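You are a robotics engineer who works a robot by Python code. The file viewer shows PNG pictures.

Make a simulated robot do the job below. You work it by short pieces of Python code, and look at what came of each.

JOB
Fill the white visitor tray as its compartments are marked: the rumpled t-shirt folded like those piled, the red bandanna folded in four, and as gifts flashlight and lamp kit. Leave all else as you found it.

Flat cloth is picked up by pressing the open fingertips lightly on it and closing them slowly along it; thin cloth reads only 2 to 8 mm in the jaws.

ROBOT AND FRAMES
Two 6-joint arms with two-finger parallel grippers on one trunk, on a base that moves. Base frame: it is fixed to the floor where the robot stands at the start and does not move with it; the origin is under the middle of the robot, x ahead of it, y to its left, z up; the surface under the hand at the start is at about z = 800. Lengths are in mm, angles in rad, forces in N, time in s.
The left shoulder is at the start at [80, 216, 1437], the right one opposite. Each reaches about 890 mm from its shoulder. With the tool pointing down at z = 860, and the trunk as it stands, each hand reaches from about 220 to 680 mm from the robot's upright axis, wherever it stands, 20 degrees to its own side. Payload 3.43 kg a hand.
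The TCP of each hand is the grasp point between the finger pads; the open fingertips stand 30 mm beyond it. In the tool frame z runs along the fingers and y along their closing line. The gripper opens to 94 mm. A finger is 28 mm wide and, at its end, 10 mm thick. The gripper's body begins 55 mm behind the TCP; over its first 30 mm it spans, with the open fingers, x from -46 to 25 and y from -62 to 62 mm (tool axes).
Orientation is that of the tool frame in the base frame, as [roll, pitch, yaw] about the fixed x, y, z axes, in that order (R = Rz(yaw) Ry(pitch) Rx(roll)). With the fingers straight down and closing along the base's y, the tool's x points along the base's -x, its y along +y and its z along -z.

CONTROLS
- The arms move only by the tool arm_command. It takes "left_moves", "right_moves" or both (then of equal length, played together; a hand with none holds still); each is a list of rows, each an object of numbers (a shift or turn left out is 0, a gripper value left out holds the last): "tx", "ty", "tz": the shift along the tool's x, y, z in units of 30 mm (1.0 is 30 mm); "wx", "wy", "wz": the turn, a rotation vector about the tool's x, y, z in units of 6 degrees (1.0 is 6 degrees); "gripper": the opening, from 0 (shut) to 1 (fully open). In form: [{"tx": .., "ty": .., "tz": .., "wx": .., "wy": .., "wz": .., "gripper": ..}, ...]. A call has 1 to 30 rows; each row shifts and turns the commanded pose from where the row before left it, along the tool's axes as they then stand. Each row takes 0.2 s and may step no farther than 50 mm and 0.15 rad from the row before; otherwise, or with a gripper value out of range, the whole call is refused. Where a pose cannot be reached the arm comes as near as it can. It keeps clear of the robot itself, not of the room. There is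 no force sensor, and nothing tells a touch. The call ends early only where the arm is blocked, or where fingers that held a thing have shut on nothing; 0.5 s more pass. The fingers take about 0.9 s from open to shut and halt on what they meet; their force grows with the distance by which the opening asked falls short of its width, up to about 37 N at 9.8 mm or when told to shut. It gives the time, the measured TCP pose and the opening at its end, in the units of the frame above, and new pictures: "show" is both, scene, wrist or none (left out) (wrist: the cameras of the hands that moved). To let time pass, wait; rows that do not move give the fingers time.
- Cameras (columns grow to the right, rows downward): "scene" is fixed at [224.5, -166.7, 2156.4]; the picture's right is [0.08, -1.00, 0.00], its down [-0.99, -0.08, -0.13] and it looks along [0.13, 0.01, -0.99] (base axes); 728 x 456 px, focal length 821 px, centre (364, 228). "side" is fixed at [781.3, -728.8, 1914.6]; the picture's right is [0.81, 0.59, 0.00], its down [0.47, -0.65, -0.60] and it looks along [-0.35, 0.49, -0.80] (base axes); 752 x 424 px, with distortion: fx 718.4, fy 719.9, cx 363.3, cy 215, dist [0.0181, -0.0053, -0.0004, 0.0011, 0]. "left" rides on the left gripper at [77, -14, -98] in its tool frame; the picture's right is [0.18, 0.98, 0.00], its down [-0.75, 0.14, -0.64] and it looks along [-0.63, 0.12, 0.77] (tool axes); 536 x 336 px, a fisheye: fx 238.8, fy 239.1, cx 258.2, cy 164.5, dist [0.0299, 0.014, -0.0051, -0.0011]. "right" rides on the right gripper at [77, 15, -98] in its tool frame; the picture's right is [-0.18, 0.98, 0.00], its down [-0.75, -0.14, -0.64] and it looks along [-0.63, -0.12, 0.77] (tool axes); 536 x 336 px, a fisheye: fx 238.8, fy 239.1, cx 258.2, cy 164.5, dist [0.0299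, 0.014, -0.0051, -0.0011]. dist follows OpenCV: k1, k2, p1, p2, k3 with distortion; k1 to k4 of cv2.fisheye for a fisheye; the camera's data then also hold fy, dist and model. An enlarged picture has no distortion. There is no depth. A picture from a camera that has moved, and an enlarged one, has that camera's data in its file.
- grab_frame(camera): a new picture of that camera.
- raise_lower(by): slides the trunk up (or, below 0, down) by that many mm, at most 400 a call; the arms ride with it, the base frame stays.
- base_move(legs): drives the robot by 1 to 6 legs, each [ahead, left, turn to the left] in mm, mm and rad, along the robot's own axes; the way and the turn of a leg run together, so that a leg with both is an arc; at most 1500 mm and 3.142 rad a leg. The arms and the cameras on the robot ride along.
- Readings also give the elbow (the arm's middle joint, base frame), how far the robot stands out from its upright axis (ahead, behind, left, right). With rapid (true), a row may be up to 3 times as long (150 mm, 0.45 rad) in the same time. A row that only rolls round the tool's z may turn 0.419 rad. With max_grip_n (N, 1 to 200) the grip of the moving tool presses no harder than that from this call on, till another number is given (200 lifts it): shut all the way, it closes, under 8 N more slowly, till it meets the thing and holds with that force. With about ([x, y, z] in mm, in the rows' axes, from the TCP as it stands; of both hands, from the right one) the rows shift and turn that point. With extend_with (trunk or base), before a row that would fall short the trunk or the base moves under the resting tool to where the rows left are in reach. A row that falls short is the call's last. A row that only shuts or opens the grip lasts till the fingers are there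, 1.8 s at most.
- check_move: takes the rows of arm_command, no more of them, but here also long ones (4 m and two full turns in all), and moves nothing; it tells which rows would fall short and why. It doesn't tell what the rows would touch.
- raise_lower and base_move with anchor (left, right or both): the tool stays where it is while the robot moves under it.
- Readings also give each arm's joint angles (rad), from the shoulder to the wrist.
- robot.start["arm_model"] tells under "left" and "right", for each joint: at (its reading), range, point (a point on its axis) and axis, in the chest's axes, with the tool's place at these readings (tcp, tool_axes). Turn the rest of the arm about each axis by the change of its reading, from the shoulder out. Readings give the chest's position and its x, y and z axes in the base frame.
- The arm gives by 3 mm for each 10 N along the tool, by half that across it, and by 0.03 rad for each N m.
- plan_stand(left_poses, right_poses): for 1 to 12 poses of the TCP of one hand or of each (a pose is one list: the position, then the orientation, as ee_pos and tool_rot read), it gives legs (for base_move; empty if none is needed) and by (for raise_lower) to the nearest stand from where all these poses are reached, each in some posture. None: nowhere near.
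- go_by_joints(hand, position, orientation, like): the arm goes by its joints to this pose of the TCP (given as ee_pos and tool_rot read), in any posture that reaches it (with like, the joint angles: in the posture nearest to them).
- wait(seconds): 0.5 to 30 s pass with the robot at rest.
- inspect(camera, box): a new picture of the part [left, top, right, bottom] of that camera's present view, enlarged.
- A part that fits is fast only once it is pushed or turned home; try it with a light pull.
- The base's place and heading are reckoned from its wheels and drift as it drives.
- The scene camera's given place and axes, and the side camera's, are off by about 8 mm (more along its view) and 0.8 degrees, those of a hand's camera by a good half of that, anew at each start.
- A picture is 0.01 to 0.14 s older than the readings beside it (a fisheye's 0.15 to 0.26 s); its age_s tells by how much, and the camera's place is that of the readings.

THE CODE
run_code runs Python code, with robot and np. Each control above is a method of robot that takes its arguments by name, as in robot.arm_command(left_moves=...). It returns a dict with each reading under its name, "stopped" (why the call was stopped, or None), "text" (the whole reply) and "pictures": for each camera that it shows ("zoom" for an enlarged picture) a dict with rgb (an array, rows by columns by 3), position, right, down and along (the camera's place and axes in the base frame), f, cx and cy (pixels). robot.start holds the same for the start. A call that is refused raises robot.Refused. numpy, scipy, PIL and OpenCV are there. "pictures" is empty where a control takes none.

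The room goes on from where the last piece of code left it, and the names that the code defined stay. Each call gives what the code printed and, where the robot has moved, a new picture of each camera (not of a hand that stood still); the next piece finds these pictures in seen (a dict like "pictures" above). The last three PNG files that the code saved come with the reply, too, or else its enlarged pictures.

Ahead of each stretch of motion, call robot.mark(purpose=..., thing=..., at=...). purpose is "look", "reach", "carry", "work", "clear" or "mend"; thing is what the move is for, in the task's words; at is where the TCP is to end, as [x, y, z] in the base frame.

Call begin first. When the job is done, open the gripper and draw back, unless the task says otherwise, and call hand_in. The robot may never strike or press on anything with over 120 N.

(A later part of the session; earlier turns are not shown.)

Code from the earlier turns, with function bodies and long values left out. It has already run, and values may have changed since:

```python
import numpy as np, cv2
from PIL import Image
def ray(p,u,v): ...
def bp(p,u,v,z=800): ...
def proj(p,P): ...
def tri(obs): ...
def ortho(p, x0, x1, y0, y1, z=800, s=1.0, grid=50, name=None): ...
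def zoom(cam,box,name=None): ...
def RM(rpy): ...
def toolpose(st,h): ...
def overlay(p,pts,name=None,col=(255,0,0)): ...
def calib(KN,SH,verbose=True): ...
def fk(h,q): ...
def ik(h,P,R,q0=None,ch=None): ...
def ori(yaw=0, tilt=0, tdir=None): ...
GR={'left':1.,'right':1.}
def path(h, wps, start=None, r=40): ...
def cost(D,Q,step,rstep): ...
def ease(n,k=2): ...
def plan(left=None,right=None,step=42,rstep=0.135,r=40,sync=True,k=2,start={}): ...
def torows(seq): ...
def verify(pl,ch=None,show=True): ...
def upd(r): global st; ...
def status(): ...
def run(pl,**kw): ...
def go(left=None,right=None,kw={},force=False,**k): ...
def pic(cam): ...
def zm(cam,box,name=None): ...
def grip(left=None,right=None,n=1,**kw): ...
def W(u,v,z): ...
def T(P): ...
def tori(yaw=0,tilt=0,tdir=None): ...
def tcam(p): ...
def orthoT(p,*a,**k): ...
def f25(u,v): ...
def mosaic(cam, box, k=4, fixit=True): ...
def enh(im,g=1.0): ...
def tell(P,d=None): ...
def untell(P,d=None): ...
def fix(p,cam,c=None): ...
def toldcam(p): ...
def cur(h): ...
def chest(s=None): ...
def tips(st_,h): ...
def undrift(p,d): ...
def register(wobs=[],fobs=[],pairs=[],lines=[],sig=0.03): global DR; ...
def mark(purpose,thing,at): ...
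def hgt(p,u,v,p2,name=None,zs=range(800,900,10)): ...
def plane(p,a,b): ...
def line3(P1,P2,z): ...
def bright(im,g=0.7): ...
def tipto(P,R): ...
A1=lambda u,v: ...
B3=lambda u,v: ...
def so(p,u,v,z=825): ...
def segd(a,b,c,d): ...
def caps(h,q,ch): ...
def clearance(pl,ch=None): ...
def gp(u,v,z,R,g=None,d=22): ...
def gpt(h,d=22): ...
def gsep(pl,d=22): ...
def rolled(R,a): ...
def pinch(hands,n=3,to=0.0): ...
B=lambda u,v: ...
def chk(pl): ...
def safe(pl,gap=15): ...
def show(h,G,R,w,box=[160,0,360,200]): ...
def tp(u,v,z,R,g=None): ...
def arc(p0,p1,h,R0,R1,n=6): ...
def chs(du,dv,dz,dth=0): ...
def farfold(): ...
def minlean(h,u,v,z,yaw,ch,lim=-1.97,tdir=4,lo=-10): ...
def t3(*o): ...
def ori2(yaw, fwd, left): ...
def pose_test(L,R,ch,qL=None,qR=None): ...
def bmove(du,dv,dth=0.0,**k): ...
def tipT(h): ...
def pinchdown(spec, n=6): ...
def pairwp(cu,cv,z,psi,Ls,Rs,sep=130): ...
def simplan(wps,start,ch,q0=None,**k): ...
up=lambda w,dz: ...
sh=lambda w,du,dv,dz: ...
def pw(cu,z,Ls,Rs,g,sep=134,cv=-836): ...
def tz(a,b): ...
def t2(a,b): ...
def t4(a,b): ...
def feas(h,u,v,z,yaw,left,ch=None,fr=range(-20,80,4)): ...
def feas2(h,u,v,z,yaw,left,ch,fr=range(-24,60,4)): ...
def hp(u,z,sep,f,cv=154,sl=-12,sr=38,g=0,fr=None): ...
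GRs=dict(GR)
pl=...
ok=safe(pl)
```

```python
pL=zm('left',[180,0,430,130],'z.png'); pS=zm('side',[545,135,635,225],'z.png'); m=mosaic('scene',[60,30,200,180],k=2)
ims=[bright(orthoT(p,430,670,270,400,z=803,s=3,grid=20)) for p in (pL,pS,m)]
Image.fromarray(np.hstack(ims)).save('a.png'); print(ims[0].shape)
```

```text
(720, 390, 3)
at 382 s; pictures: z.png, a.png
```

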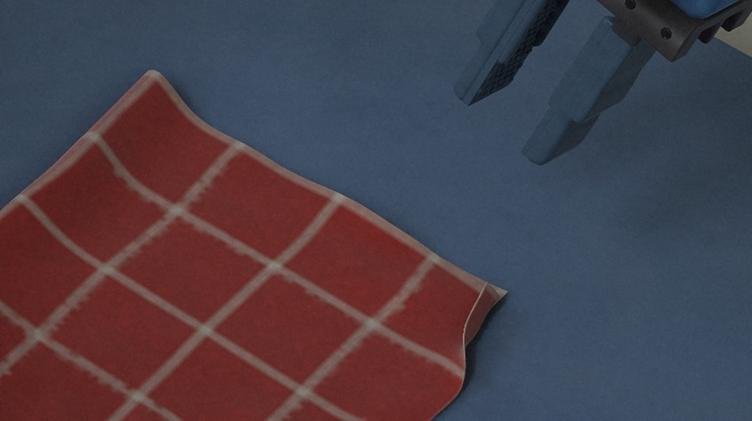

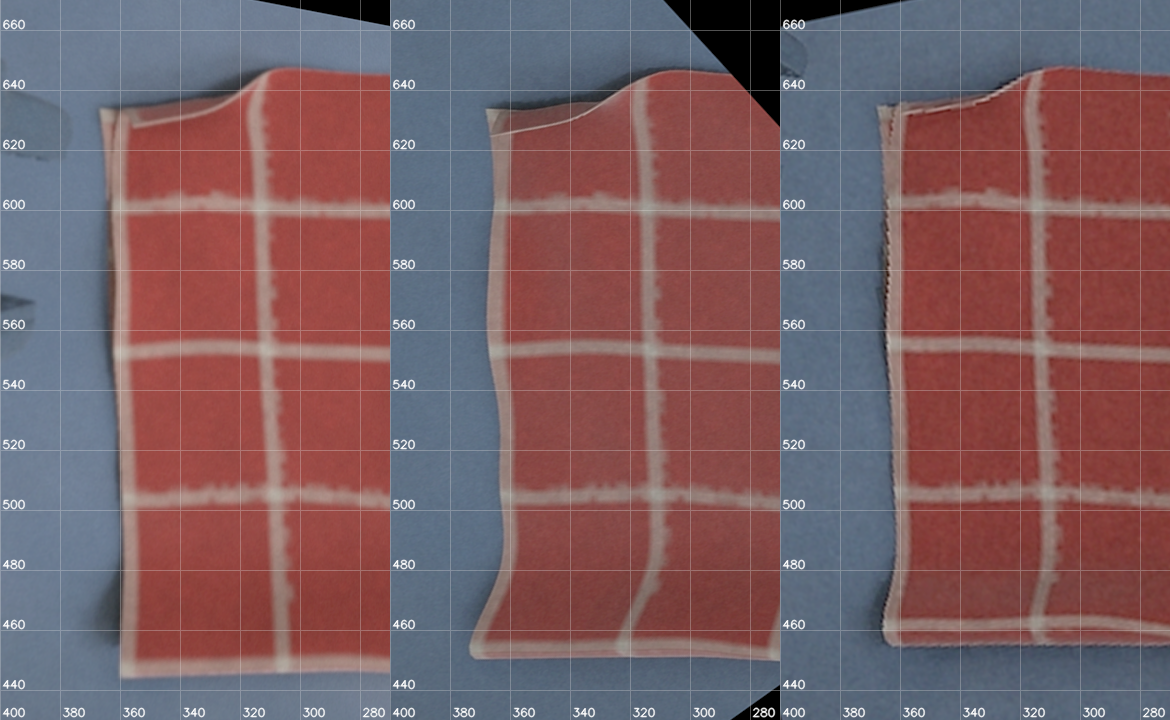

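```python
print([ (j['range']) for j in robot.start['arm_model']['left']['joints']] if 'joints' in robot.start['arm_model']['left'] else robot.start['arm_model']['left'])
for dv,dz in ((40,-70),(40,-90),(55,-70)):
    ch=chs(0,dv,dz); print('dv',dv,'dz',dz)
    for fl in (8,12,16,20):
        pose_test(tp(482,348,803,ori2(0,fl,-5)),tp(608,352,803,ori2(177,0,-5)),ch)
```

```text
{'at': [0.11641, 0.46932, 0.0, 1.54357, -0.00017, -2.0101, -0.11624], 'range': [[-1.8675, 1.8675], [-0.455, 2.16421], [0.0, 0.0], [0.03491, 2.56563], [-2.86234, 2.86234], [-2.00713, 2.00713], [-3.00197, 3.00197]], 'point': [[79.6, 215.6, 102.1], [79.6, 215.6, 0.2], [128.4, 221.3, -96.7], [275.3, 238.5, -306.2], [382.2, 251.0, -296.2], [576.0, 273.7, -203.8], [576.3, 273.7, -273.8]], 'axis': [[-0.0003, 0.0, 1.0], [0.1161, -0.9932, 0.0], [0.0, 0.0, 0.0], [0.1161, -0.9932, 0.0], [-0.8976, -0.105, -0.428], [0.1162, -0.9932, -0.0001], [-0.003, -0.0004, 1.0]], 'slides': [False, False, False, False, False, False, False], 'tcp': [576.7, 273.8, -408.8], 'tool_axes': [[-1.0, -0.0003, -0.003], [-0.0003, 1.0, 0.0004], [0.003, 0.0004, -1.0]]}
dv 40 dz -70
L [-0.16 -0.16  0.    1.94  0.07 -1.62  0.15] 0.0 R [-0.71  0.88  0.    0.38 -0.07 -1.32 -2.35] 0.0 gap [22  2  1]
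L [-0.17 -0.21  0.    1.97  0.05 -1.54  0.15] 0.0 R [-0.71  0.88  0.    0.38 -0.07 -1.32 -2.35] 0.0 gap [34  2  1]
L [-0.18 -0.25  0.    1.99  0.04 -1.45  0.16] 0.0 R [-0.71  0.88  0.    0.38 -0.07 -1.32 -2.35] 0.0 gap [48  2  1]
L [-0.19 -0.29  0.    2.01  0.02 -1.36  0.17] 0.0 R [-0.71  0.88  0.    0.38 -0.07 -1.32 -2.35] 0.0 gap [61  2  1]
dv 40 dz -90
L [-0.16 -0.15  0.    1.99  0.07 -1.69  0.15] 0.0 R [-0.71  0.81  0.    0.59 -0.07 -1.46 -2.35] 0.0 gap [15  2  1]
L [-0.17 -0.2   0.    2.02  0.05 -1.61  0.16] 0.0 R [-0.71  0.81  0.    0.59 -0.07 -1.46 -2.35] 0.0 gap [28  2  1]
L [-0.18 -0.25  0.    2.05  0.04 -1.52  0.16] 0.0 R [-0.71  0.81  0.    0.59 -0.07 -1.46 -2.35] 0.0 gap [40  2  1]
L [-0.19 -0.29  0.    2.07  0.02 -1.42  0.17] 0.0 R [-0.71  0.81  0.    0.59 -0.07 -1.46 -2.35] 0.0 gap [52  2  1]
dv 55 dz -70
L [-0.21 -0.15  0.    1.93  0.06 -1.62  0.2 ] 0.0 R [-0.69  0.78  0.    0.57 -0.07 -1.42 -2.37] 0.0 gap [15  2  1]
L [-0.22 -0.2   0.    1.96  0.04 -1.54  0.2 ] 0.0 R [-0.69  0.78  0.    0.57 -0.07 -1.42 -2.37] 0.0 gap [28  2  1]
L [-0.23 -0.24  0.    1.99  0.02 -1.45  0.21] 0.0 R [-0.69  0.78  0.    0.57 -0.07 -1.42 -2.37] 0.0 gap [40  2  1]
L [-0.25 -0.29  0.    2.01  0.   -1.36  0.23] 0.0 R [-0.69  0.78  0.    0.57 -0.07 -1.42 -2.37] 0.0 gap [52  2  1]
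at 382 s; pictures: none, as the robot has not moved
```

```python
for dz in (-90,-110):
    ch=chs(0,0,dz); print('dz',dz)
    for fl,fr in ((16,4),(18,6),(20,8)):
        pose_test(tp(482,349,803,ori2(0,fl,-4)),tp(608,353,802,ori2(177,fr,-4)),ch)
print('lift')
for dz in (-90,-110):
    ch=chs(0,0,dz)
    pose_test(tp(482,295,900,ori2(0,26,-4)),tp(608,299,900,ori2(177,6,-4)),ch)
    pose_test(tp(482,325,890,ori2(0,26,-4)),tp(608,329,890,ori2(177,6,-4)),ch)
print('end')
for dv in (-260,-290,-320):
    ch=chs(0,dv,-100); print(dv,T(ch[0]).round())
    for lf in (0,12):
        pose_test(tp(482,0,814,ori2(0,20,lf)),tp(608,0,812,ori2(177,0,lf)),ch)
```

```text
dz -90
L [-0.04 -0.25  0.    2.06  0.06 -1.53  0.02] 0.0 R [-0.77  0.99  0.    0.22 -0.11 -1.21 -2.26] 0.5 gap [44  2  1]
L [-0.04 -0.28  0.    2.07  0.06 -1.48  0.02] 0.0 R [-0.78  0.88  0.    0.44 -0.13 -1.3  -2.26] 0.0 gap [39  2  1]
L [-0.04 -0.3   0.    2.08  0.06 -1.43  0.02] 0.0 R [-0.79  0.83  0.    0.54 -0.15 -1.33 -2.25] 0.0 gap [39  2  1]
dz -110
L [-0.04 -0.25  0.    2.12  0.06 -1.59  0.03] 0.0 R [-0.77  0.87  0.    0.53 -0.1  -1.4  -2.28] 0.0 gap [35  2  1]
L [-0.04 -0.27  0.    2.13  0.06 -1.54  0.03] 0.0 R [-0.78  0.83  0.    0.61 -0.12 -1.42 -2.27] 0.0 gap [35  2  1]
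L [-0.04 -0.29  0.    2.14  0.06 -1.49  0.03] 0.0 R [-0.79  0.79  0.    0.68 -0.15 -1.43 -2.26] 0.0 gap [35  2  1]
lift
L [-0.28 -0.28  0.    2.35 -0.05 -1.61  0.25] 0.0 R [-0.71  0.65  0.    1.19 -0.13 -1.81 -2.39] 0.0 gap [31  2  1]
L [-0.15 -0.31  0.    2.34  0.   -1.57  0.13] 0.0 R [-0.75  0.72  0.    1.03 -0.12 -1.72 -2.34] 0.0 gap [40  2  1]
L [-0.28 -0.26  0.    2.4  -0.05 -1.69  0.24] 0.0 R [-0.71  0.66  0.    1.23 -0.13 -1.86 -2.4 ] 0.0 gap [28  2  1]
L [-0.15 -0.29  0.    2.39  0.   -1.64  0.13] 0.0 R [-0.75  0.72  0.    1.08 -0.13 -1.78 -2.35] 0.0 gap [38  2  1]
end
-260 [  80. -108. 1340.]
L [-0.44 -0.23  0.    2.09 -0.14 -1.54  0.4 ] 0.0 R [-0.61  0.58  0.    1.07 -0.   -1.65 -2.46] 0.0 gap [29  2  1]
L [-0.58 -0.16  0.    2.02 -0.35 -1.66  0.49] 0.0 R [-0.53  0.49  0.    1.21  0.18 -1.59 -2.53] 0.0 gap [17  2  1]
-290 [  80. -138. 1340.]
L [-0.33 -0.26  0.    2.11 -0.11 -1.52  0.3 ] 0.0 R [-0.65  0.65  0.    0.95 -0.   -1.6  -2.42] 0.0 gap [38  2  1]
L [-0.49 -0.21  0.    2.06 -0.33 -1.62  0.41] 0.0 R [-0.58  0.54  0.    1.12  0.17 -1.54 -2.49] 0.0 gap [26  2  1]
-320 [  80. -168. 1340.]
L [-0.22 -0.28  0.    2.13 -0.07 -1.51  0.19] 0.0 R [-0.69  0.74  0.    0.8  -0.   -1.53 -2.38] 0.0 gap [46  2  1]
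L [-0.39 -0.24  0.    2.09 -0.31 -1.59  0.32] 0.0 R [-0.62  0.61  0.    1.01  0.17 -1.49 -2.45] 0.0 gap [35  2  1]
at 382 s; pictures: none, as the robot has not moved
```

```python
g0=0.42
pl=plan([tp(520,365,925,ori2(35,12,-6),0.38),tp(482,350,940,ori2(0,19,-4),g0)],[tp(620,170,930,ori2(135,0,8),0.38),tp(608,354,940,ori2(177,6,-4),g0)],step=42)
ok=safe(pl); print(ok,len(pl['left'])); clearance(pl)
if ok:
    mark('reach','red bandanna',tp(482,350,804,ori2(0,17,-4))[0]); 
    if run(pl):
        upd(robot.raise_lower(by=-100)); status(); print(tipT('left'),tipT('right'))
        pL=pic('left'); pR=pic('right')
        ims=[bright(orthoT(p,430,670,270,400,z=803,s=3,grid=20)) for p in (pL,pR)]
        Image.fromarray(np.hstack(ims)).save('a.png')
```

```text
True 16
arm gap [321, 321, 301, 273, 248, 221, 188, 157, 131, 103, 80, 64, 58, 51, 39, 34] lowest body z 952
left at [512.84951917 290.68589925 968.3       ] err [ 0.5  0.2 -0. ] rot err 0.006 w 38.9
right at [645.44003314 278.50207367 971.3       ] err [1.  0.5 1.5] rot err 0.002 w 38.9
left [512.76290301 290.9900335  868.6       ] z [ 0.31 -0.11 -0.94] y [ 0.14  0.99 -0.07] w 38.9 q [-0.024, -0.264, 0.0, 2.206, 0.072, -1.611, 0.019]
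right [645.32684552 278.20679658 871.2       ] z [ 0.09 -0.08 -0.99] y [-0.18 -0.98  0.06] w 38.9 q [-0.78, 0.803, 0.0, 0.756, -0.122, -1.534, -2.286]
t 386.7 base [70.8, 151.8, -0.064] chest [71.1, 153.4, 1340.6]
[482.3 350.3 840.3] [608.8 354.3 841.4]
at 387 s; pictures: scene, right, left, side, a.png
```

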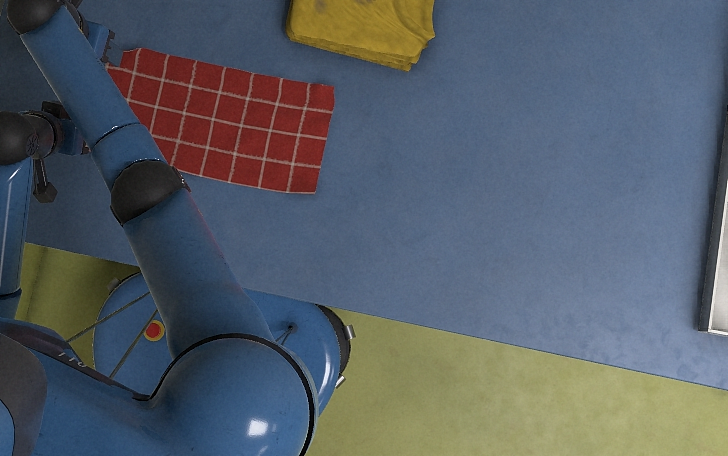

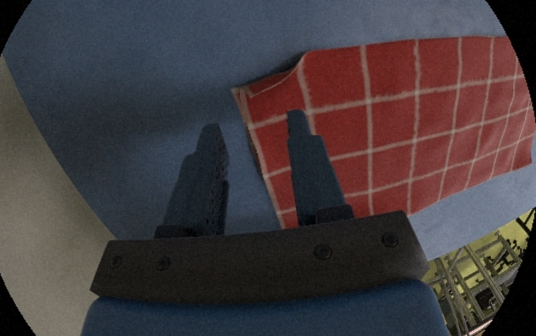

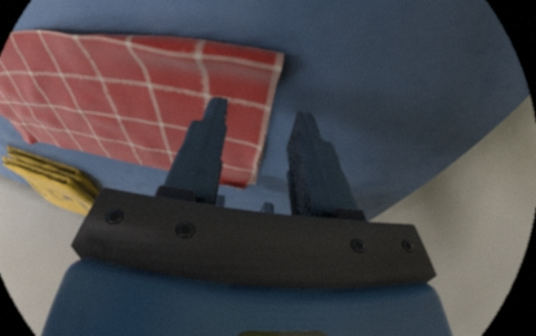

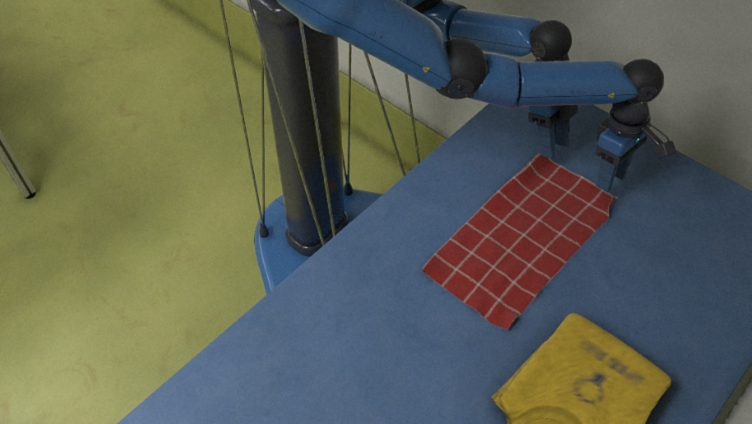

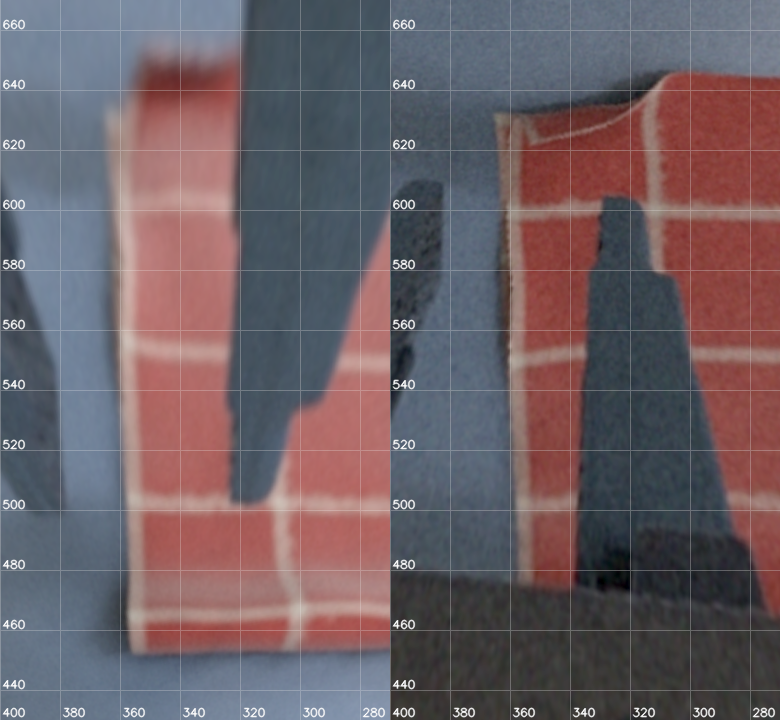

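```python
m0=mosaic('scene',[160,40,360,220],k=2)
pl=plan([tp(482,347,803.4,ori2(0,17,-4),g0)],[tp(607,351,801.8,ori2(177,5,-4),g0)],step=16)
ok=safe(pl); print(ok,len(pl['left']))
if ok:
    run(pl); print(tipT('left'),tipT('right'))
    zm('left',[170,40,370,170],'a.png'); zm('right',[160,50,360,180],'b.png')
    Image.fromarray(bright(orthoT(m0,420,680,-70,220,z=804,s=3,grid=20))).save('c.png')
```

```text
True 6
left at [513.00308183 287.37585114 834.2       ] err [-0.  -0.   2.2] rot err 0.006 w 38.9
right at [643.17823612 274.89870383 833.4       ] err [-0.5 -0.2  1.8] rot err 0.008 w 38.6
[482.  347.2 805.6] [606.7 350.9 803.6]
at 388 s; pictures: scene, right, left, side, a.png, b.png, c.png
```

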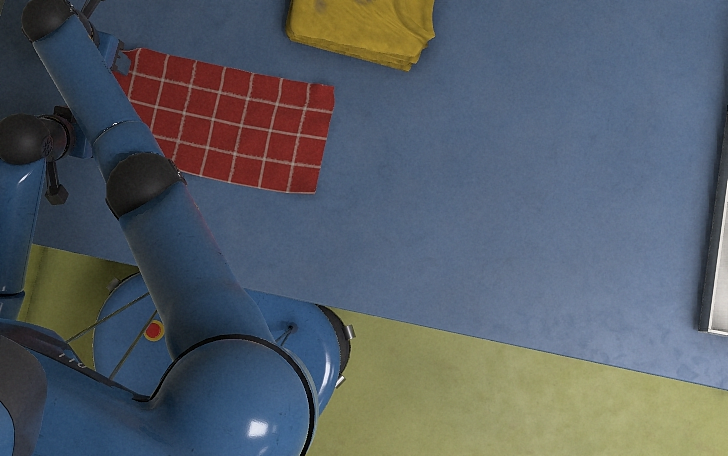

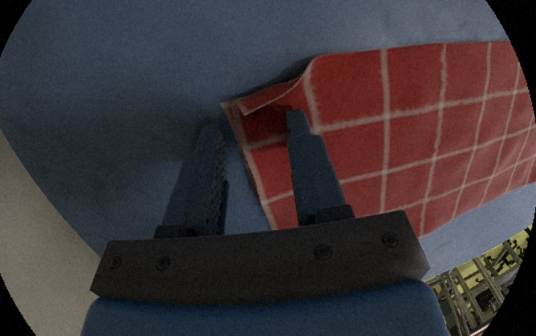

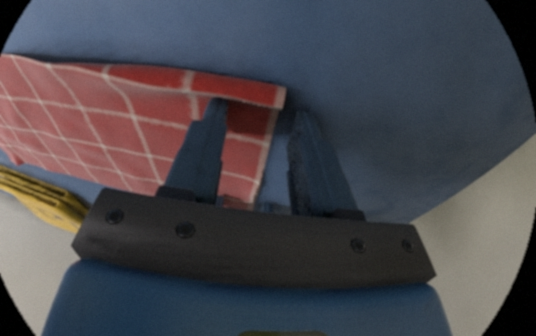

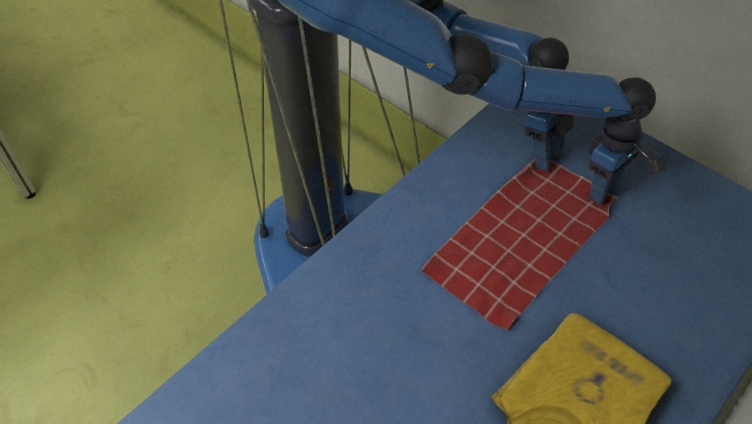

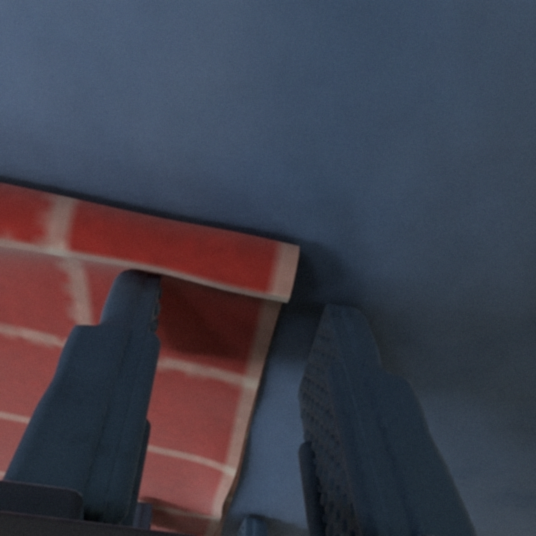

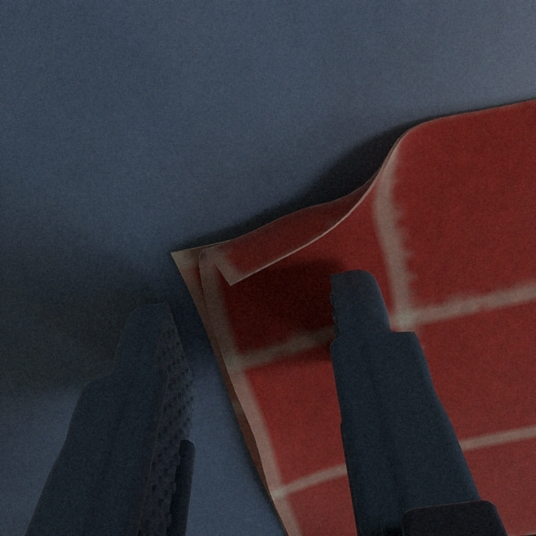

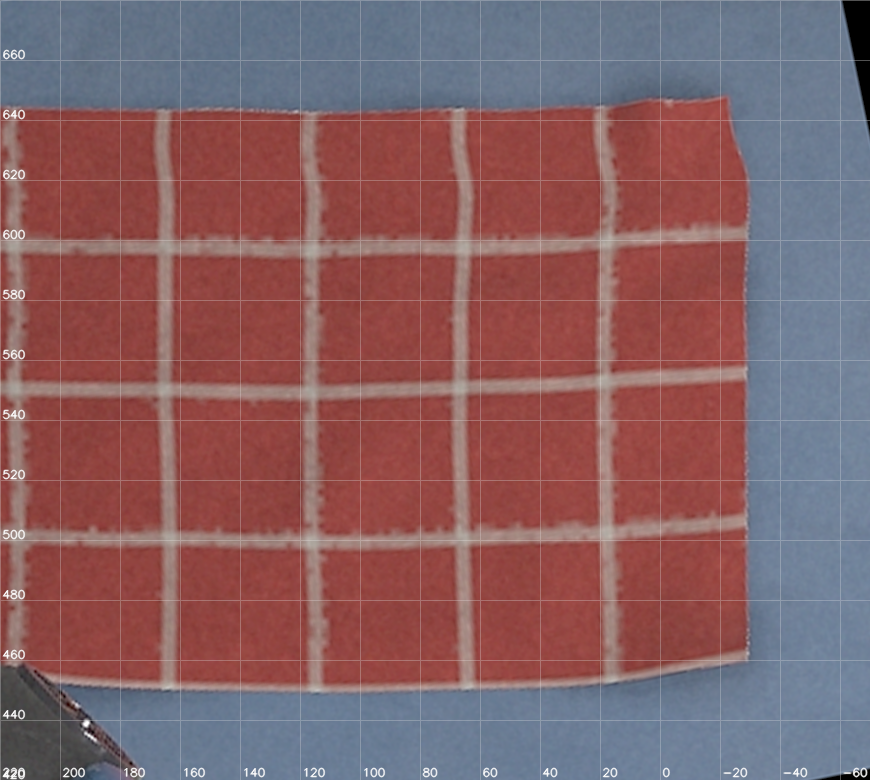

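```python
mark('work','red bandanna',cur('left')[0]); pinch(['left','right'],n=3); print(tipT('left'),tipT('right'))
zm('left',[170,40,370,170],'a.png'); zm('right',[160,50,360,180],'b.png'); zm('side',[510,130,640,230],'c.png')
```

```text
pinch None 390.0 2.0 1.7 [473.4 348.1 834.5] [604.5 353.3 835. ]
[482.4 346.1 806. ] [607.2 351.2 805.2]
at 390 s; pictures: scene, right, left, side, a.png, b.png, c.png
```

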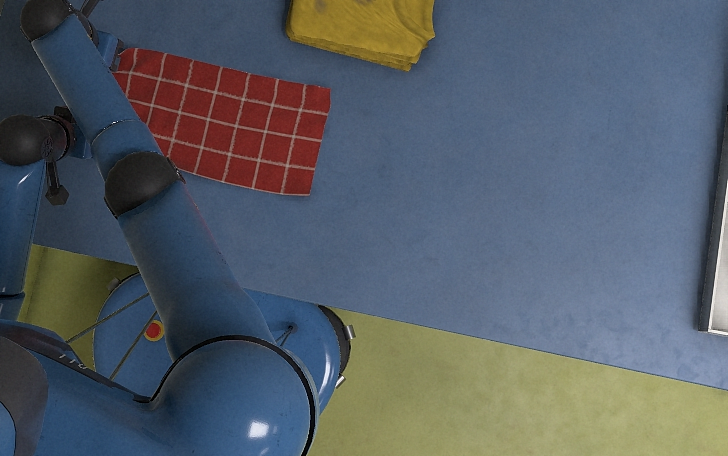

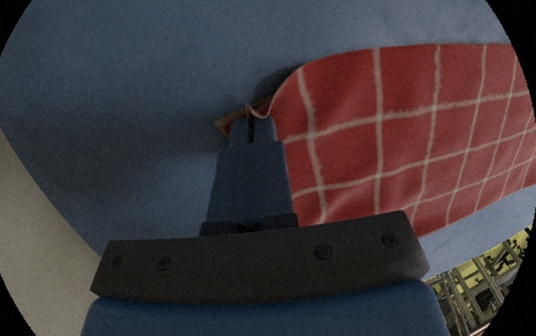

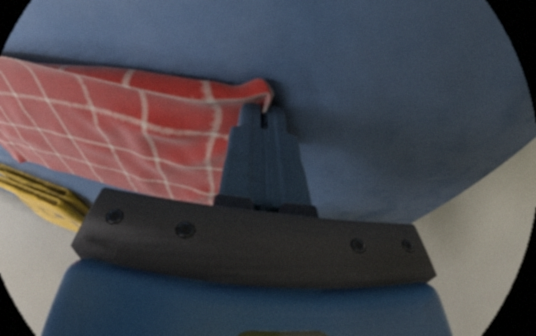

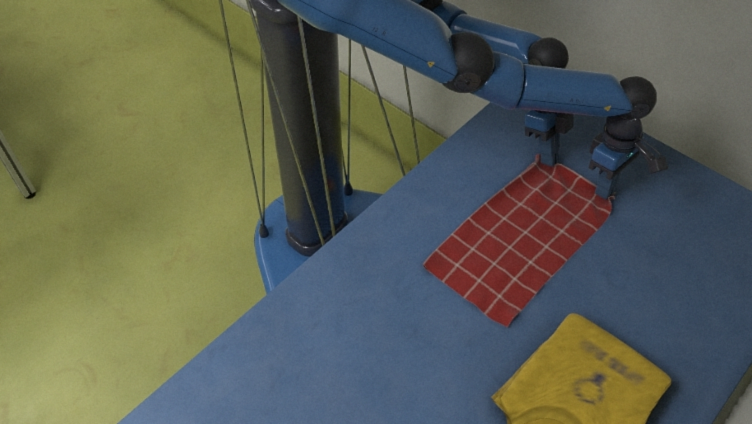

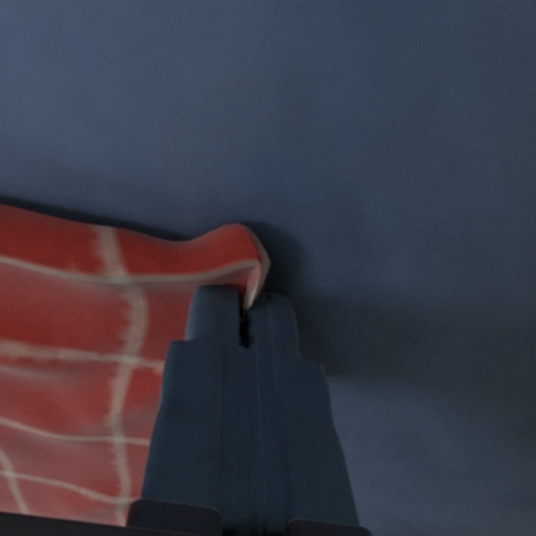

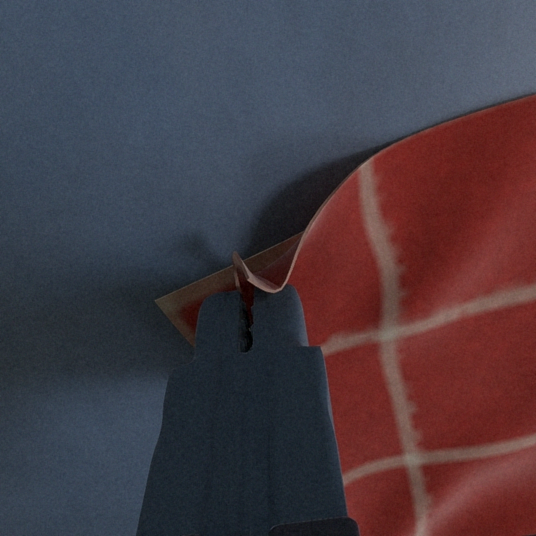

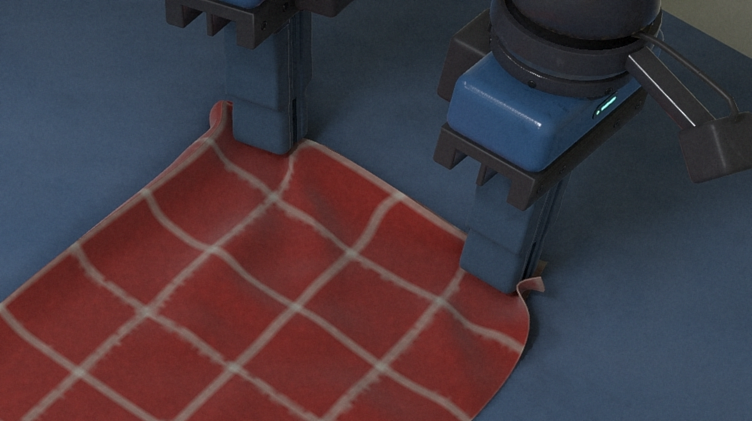

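```python
pR=zm('right',[160,50,360,180],'z.png'); pL=zm('left',[170,40,370,170],'z.png')
ims=[bright(orthoT(pR,560,670,290,400,z=801.5,s=5,grid=10)),bright(orthoT(pL,430,540,290,400,z=801.5,s=5,grid=10))]
Image.fromarray(np.hstack(ims)).save('a.png')
ch=chest()
for v,fr,sc in ((351,5,-6.5),(351,3,-6.5),(351,5,-12),(351,8,-12),(348,6,-12)):
    pose_test(tp(482,346,805,ori2(0,17,-4)),tp(605,v,803,ori2(177,fr,sc)),ch)
```

```text
L [-0.05 -0.26  0.    2.1   0.06 -1.54  0.03] 0.0 R [-0.79  0.94  0.    0.35 -0.15 -1.32 -2.25] 0.0 gap [33  2  1]
L [-0.05 -0.26  0.    2.1   0.06 -1.54  0.03] 0.0 R [-0.78  1.01  0.    0.22 -0.12 -1.27 -2.25] 2.5 gap [42  2  1]
L [-0.05 -0.26  0.    2.1   0.06 -1.54  0.03] 0.0 R [-0.81  1.01  0.    0.22 -0.21 -1.29 -2.2 ] 10.7 gap [27  2  1]
L [-0.05 -0.26  0.    2.1   0.06 -1.54  0.03] 0.0 R [-0.83  1.    0.    0.22 -0.25 -1.27 -2.17] 5.9 gap [19  2  1]
L [-0.05 -0.26  0.    2.1   0.06 -1.54  0.03] 0.0 R [-0.81  1.    0.    0.22 -0.22 -1.29 -2.19] 7.7 gap [25  2  1]
at 390 s; pictures: z.png, a.png
```

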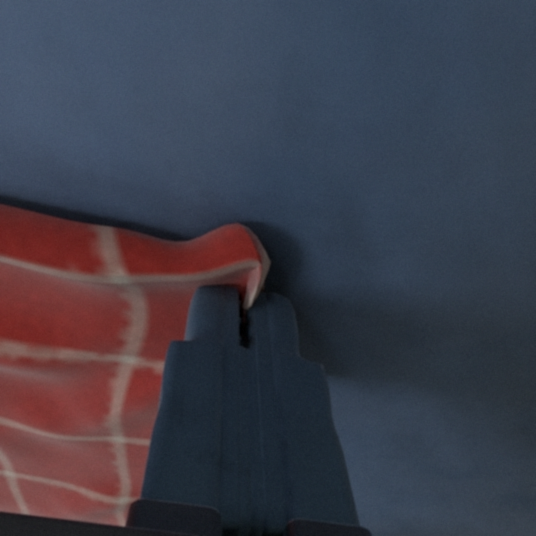

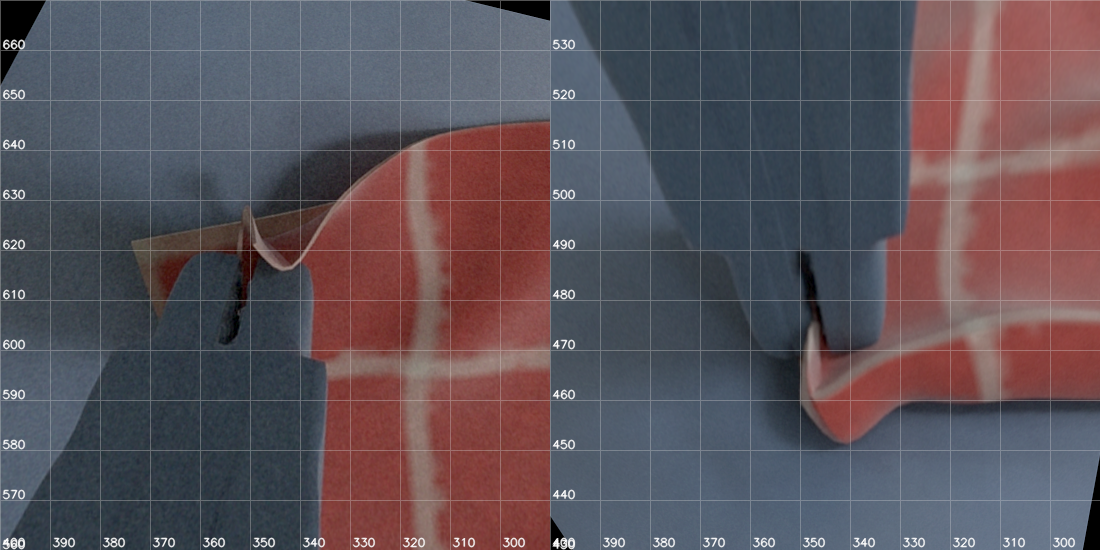

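```python
pl=plan([tp(482,345,820,ori2(0,18,-4),0),tp(482,343,828,ori2(0,18,-4),0)],[tp(606,351,816,ori2(177,5,-5),0.1),tp(599,350,820,ori2(181,5,-7),0.47)],step=10,r=3)
ok=safe(pl); print(ok,len(pl['left']))
if ok:
    mark('mend','red bandanna',pl['right'][-1][0]); run(pl); print(tipT('left'),tipT('right'))
    pR=zm('right',[150,50,370,220],'a.png'); pL=zm('left',[170,60,370,230],'b.png'); zm('side',[510,130,640,230],'c.png')
```

```text
True 6
left at [512.47504555 284.49641062 853.4       ] err [ 0.5  1.  -3.1] rot err 0.012 w 1.7
right at [635.75202298 276.72937541 846.3       ] err [-0.   0.1 -3.4] rot err 0.008 w 43.9
[482.  344.  824.8] [598.9 350.  816.6]
at 392 s; pictures: scene, right, left, side, a.png, b.png, c.png
```

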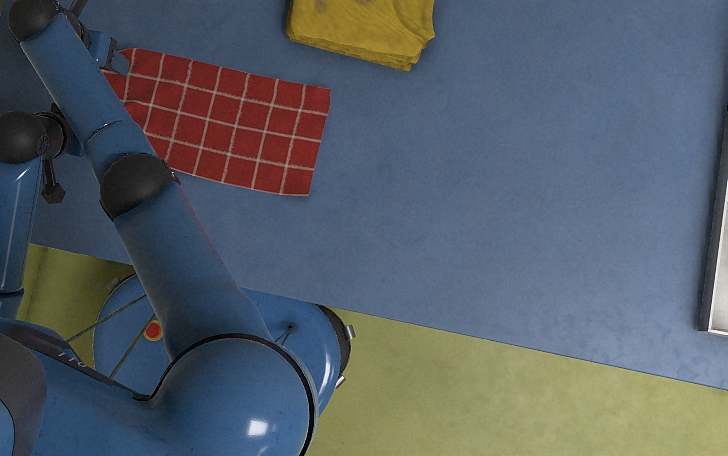

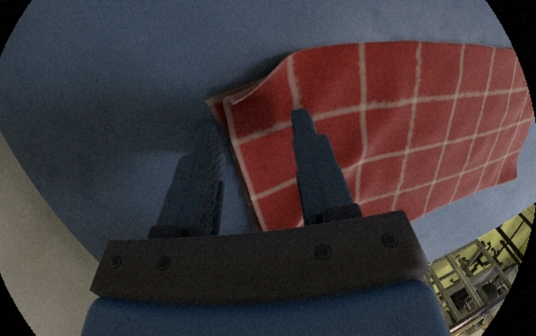

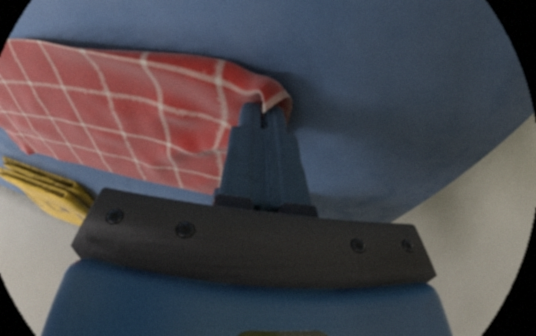

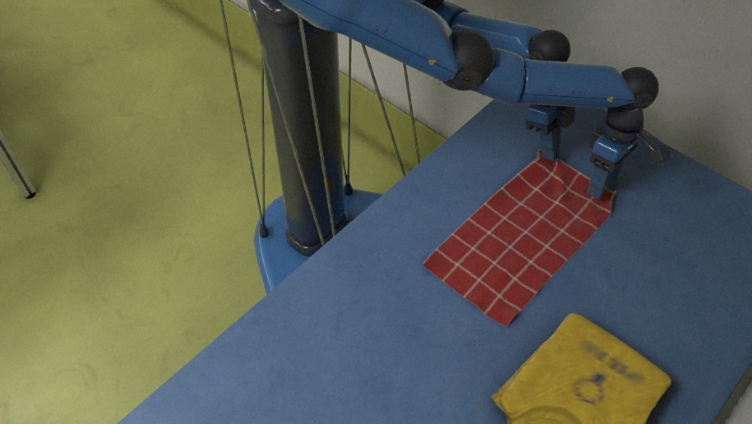

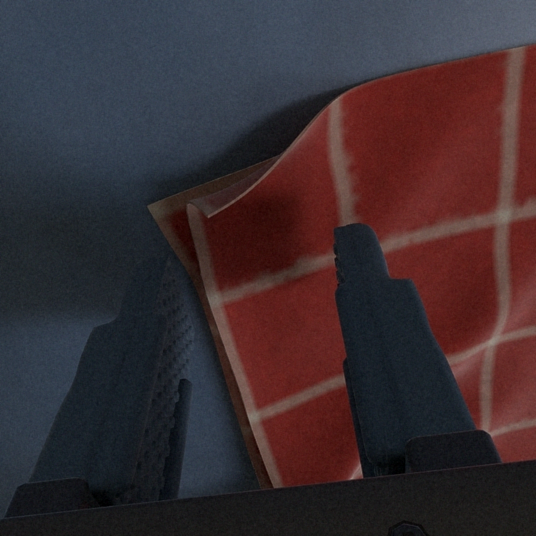

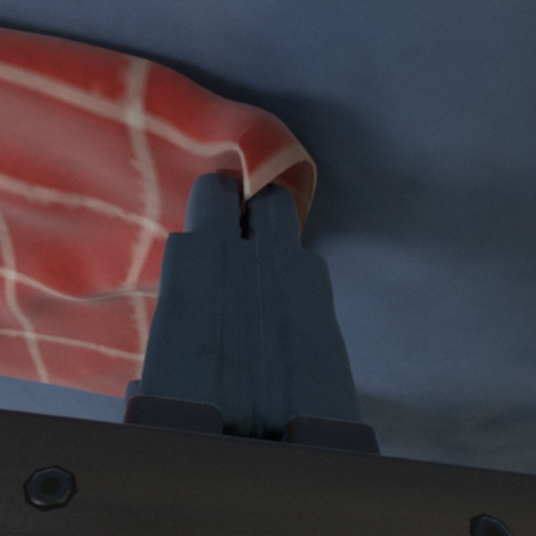

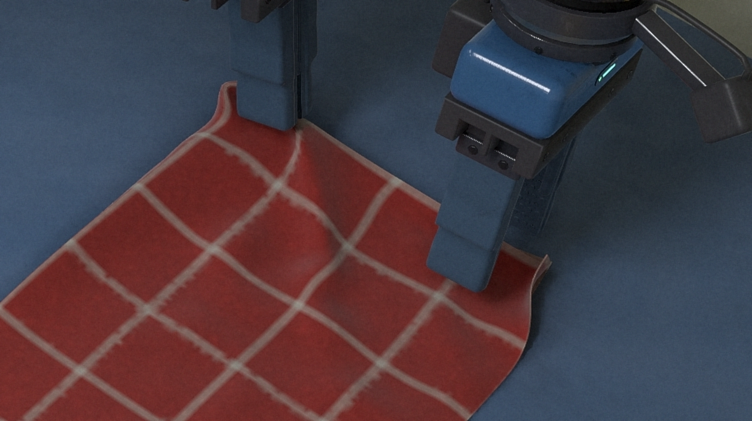

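```python
ims=[bright(orthoT(pR,540,650,290,400,z=z_,s=5,grid=10)) for z_ in (801.5,805)]
Image.fromarray(np.hstack(ims)).save('a.png')
t,R=cur('right')
for s in(-1,1):
    for x in(-9,9): print(s,x,T(t+R@np.array([x,s*22,30])).round(1))
```

```text
-1 -9 [589.5 371.5 813.1]
-1 9 [607.4 372.  814.6]
1 -9 [590.3 327.9 818.7]
1 9 [608.2 328.4 820.1]
at 392 s; pictures: a.png
```

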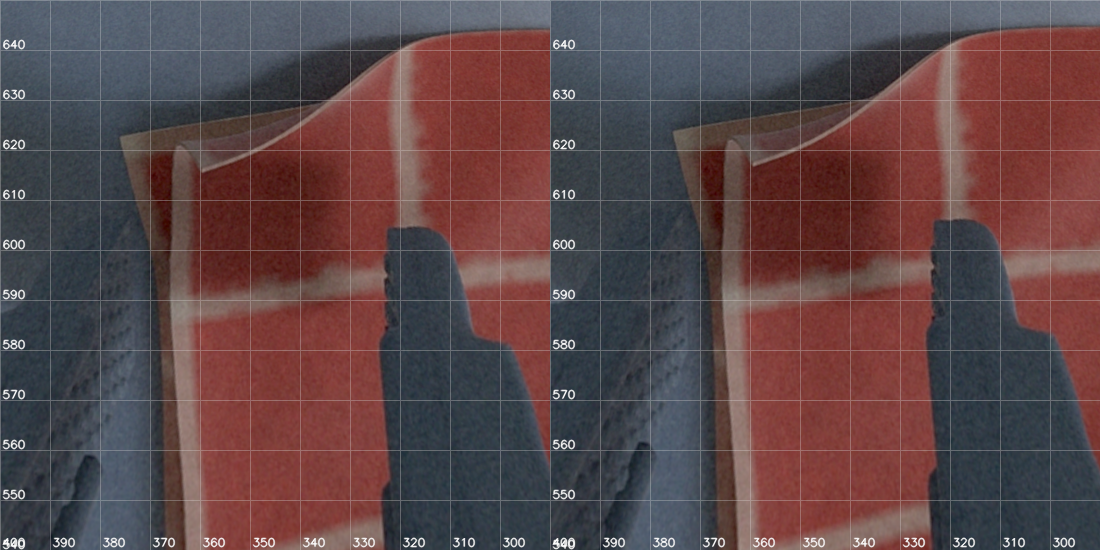

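```python
pl=plan(None,[tp(596,354,801.8,ori2(181,5,-6.5),0.47)],step=10)
ok=safe(pl); print(ok,len(pl['right'])); verify(pl)
if ok:
    run(pl); print(tipT('right'))
    pR=zm('right',[150,50,370,220],'b.png')
    Image.fromarray(bright(orthoT(pR,540,650,290,400,z=801.5,s=6,grid=10))).save('a.png')
    t,R=cur('right')
    for s in(-1,1):
        for x in(-9,9): print(s,x,T(t+R@np.array([x,s*22,30])).round(1))
```

```text
True 4
right rows 3 maxerr 0.0 bad [] qmin [-0.8   0.85  0.    0.48 -0.15 -1.46 -2.33] qmax [-0.8   0.88  0.    0.58 -0.14 -1.38 -2.31] dq 0.06 elbow end [ 386.  112. 1138.]
right at [633.8425567  278.81598474 834.9       ] err [ 0.6 -1.9  3.4] rot err 0.007 w 43.2
[596.7 352.2 805.2]
-1 -9 [587.5 373.9 802. ]
-1 9 [605.4 374.3 803.5]
1 -9 [587.9 330.2 806.9]
1 9 [605.8 330.5 808.3]
at 395 s; pictures: scene, right, side, b.png, a.png
```

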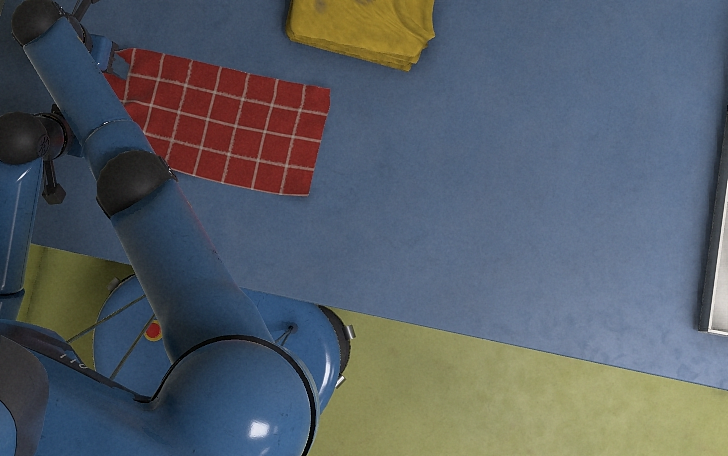

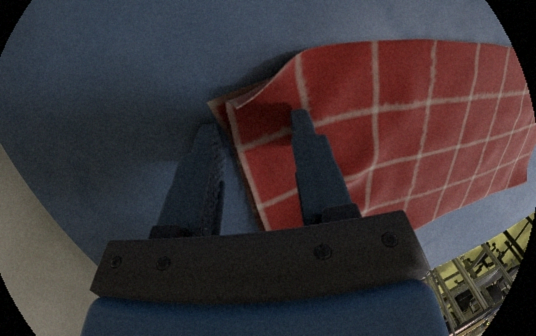

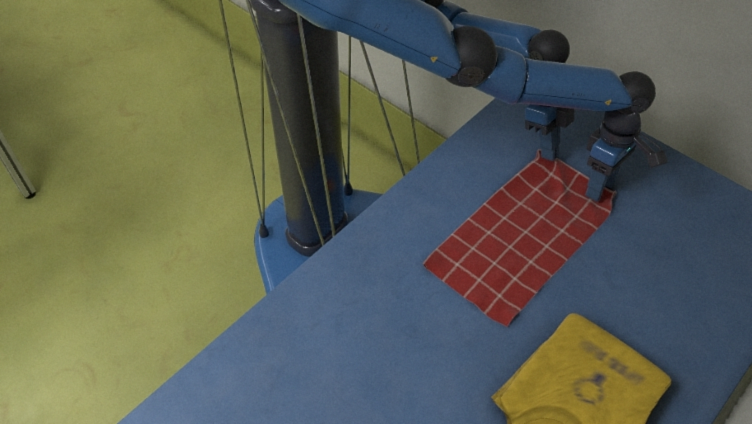

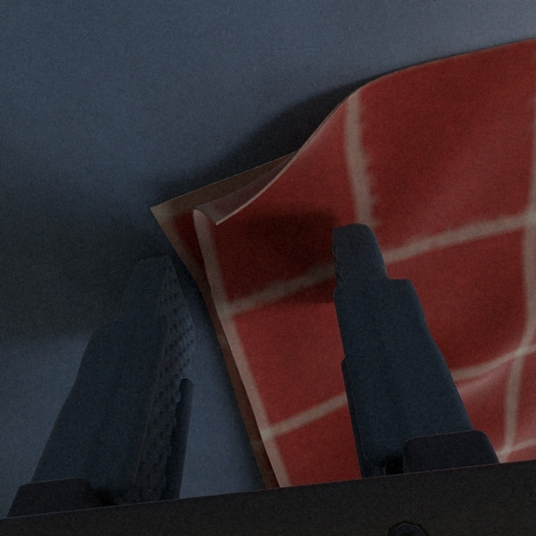

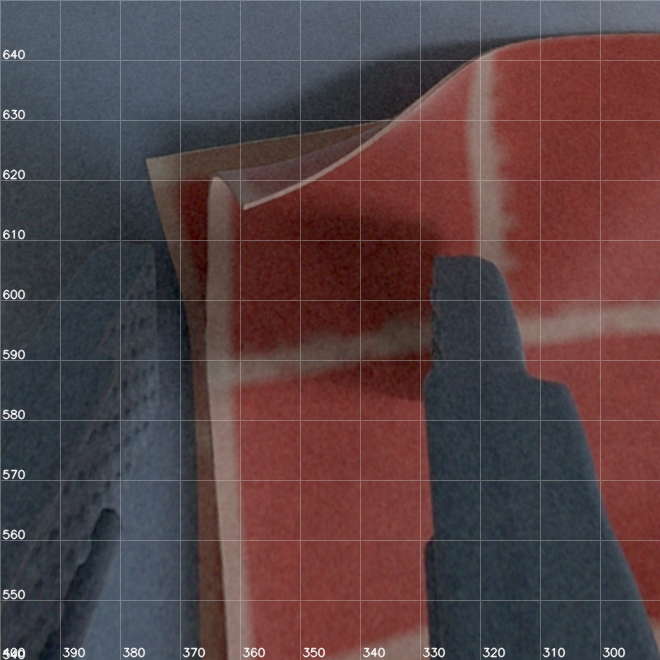

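```python
ch=chest()
for u_,v,fr,sc in ((595,350,0,-4),(595,350,1,-4),(595,346,0,-5),(595,342,0,-7),(595,338,0,-9),(595,338,2,-9)):
    pose_test(tp(482,346,825,ori2(0,17,-4)),tp(u_,v,802,ori2(181,fr,sc)),ch)
```

```text
L [-0.04 -0.25  0.    2.15  0.06 -1.6   0.04] 0.0 R [-0.76  0.93  0.    0.37 -0.05 -1.35 -2.37] 0.0 gap [37  2  1]
L [-0.04 -0.25  0.    2.15  0.06 -1.6   0.04] 0.0 R [-0.77  0.9   0.    0.45 -0.06 -1.38 -2.36] 0.0 gap [33  2  1]
L [-0.04 -0.25  0.    2.15  0.06 -1.6   0.04] 0.0 R [-0.76  0.94  0.    0.36 -0.06 -1.36 -2.36] 0.0 gap [37  2  1]
L [-0.04 -0.25  0.    2.15  0.06 -1.6   0.04] 0.0 R [-0.77  1.01  0.    0.22 -0.09 -1.31 -2.35] 0.9 gap [38  2  1]
L [-0.04 -0.25  0.    2.15  0.06 -1.6   0.04] 0.0 R [-0.77  1.    0.    0.22 -0.11 -1.33 -2.34] 3.2 gap [36  2  1]
L [-0.04 -0.25  0.    2.15  0.06 -1.6   0.04] 0.0 R [-0.78  0.96  0.    0.3  -0.14 -1.36 -2.32] 0.0 gap [29  2  1]
at 395 s; pictures: none, as the robot has not moved
```

```python
cmdR=pl['right'][-1]
seq=[cmdR,tp(595.5,352.5,801,ori2(181,2.5,-5),0.47),tp(595,351,800.5,ori2(181,0.5,-4),0.47),tp(595,351,800.5,ori2(181,0.5,-4),0.42),tp(595,350,800.5,ori2(181,0.5,-4.2),0.37),tp(595,348,800.5,ori2(181,0.5,-4.8),0.32),tp(595,347,800.5,ori2(181,0.5,-5.2),0.32)]
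pl={'right':seq}
if safe(pl):
    run(pl); print(tipT('right'))
    pR=zm('right',[170,70,350,220],'b.png')
    Image.fromarray(bright(pR['rgb'])).save('b.png')
```

```text
right at [634.33125363 276.29186603 832.7       ] err [0.7 3.3 2.3] rot err 0.014 w 30.4
[595.4 350.7 802.8]
at 397 s; pictures: scene, right, side, b.png
```

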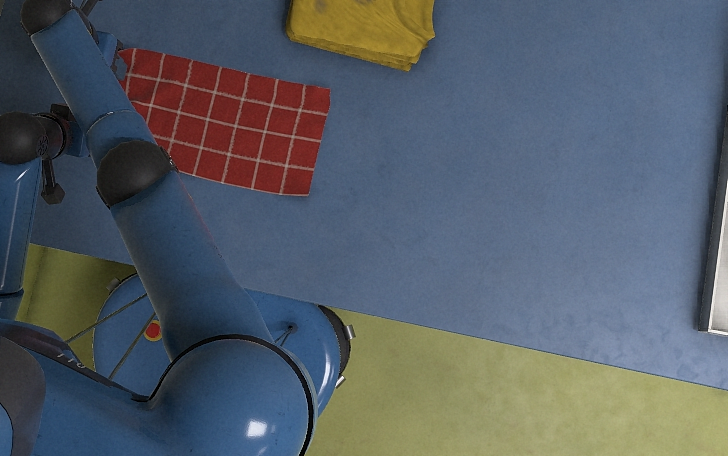

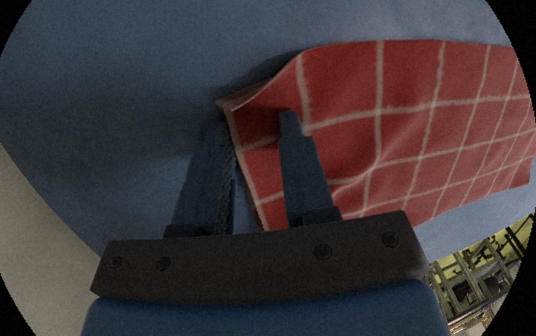

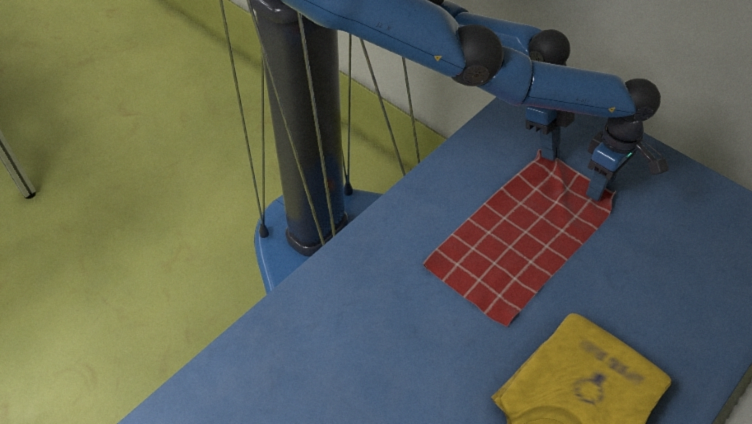

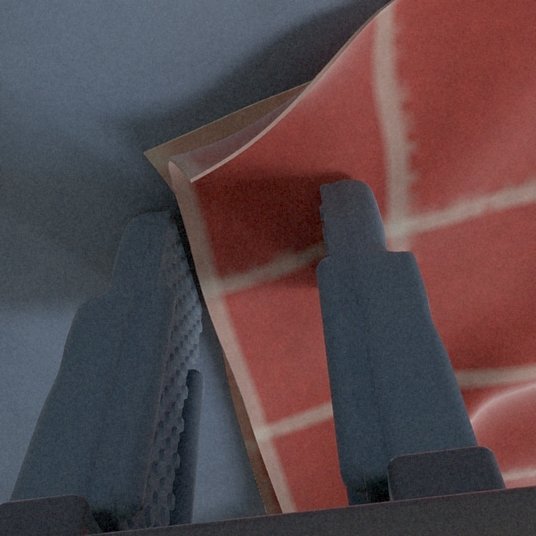

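```python
cmdR=pl['right'][-1]
seq=[cmdR,tp(595,347,800.3,ori2(181,0.5,-5.3),0.26),tp(595,346,800.3,ori2(181,0.5,-5.8),0.20),tp(595,345,800.3,ori2(181,0.7,-6.6),0.13),tp(595,343,800.5,ori2(181,1,-7.5),0.06),tp(595,341,800.8,ori2(181,1.2,-8),0.0),tp(595,341,801,ori2(181,1.2,-8),0.0)]
pl={'right':seq}
if safe(pl):
    run(pl); print(tipT('right'))
    pR=zm('right',[170,70,350,220],'b.png')
    Image.fromarray(bright(pR['rgb'])).save('b.png'); zm('side',[510,130,640,230],'c.png')
```

```text
right at [633.61721715 269.21654611 832.7       ] err [0.9 0.7 2. ] rot err 0.008 w 3.0
[595.9 341.9 803. ]
at 399 s; pictures: scene, right, side, b.png, c.png
```

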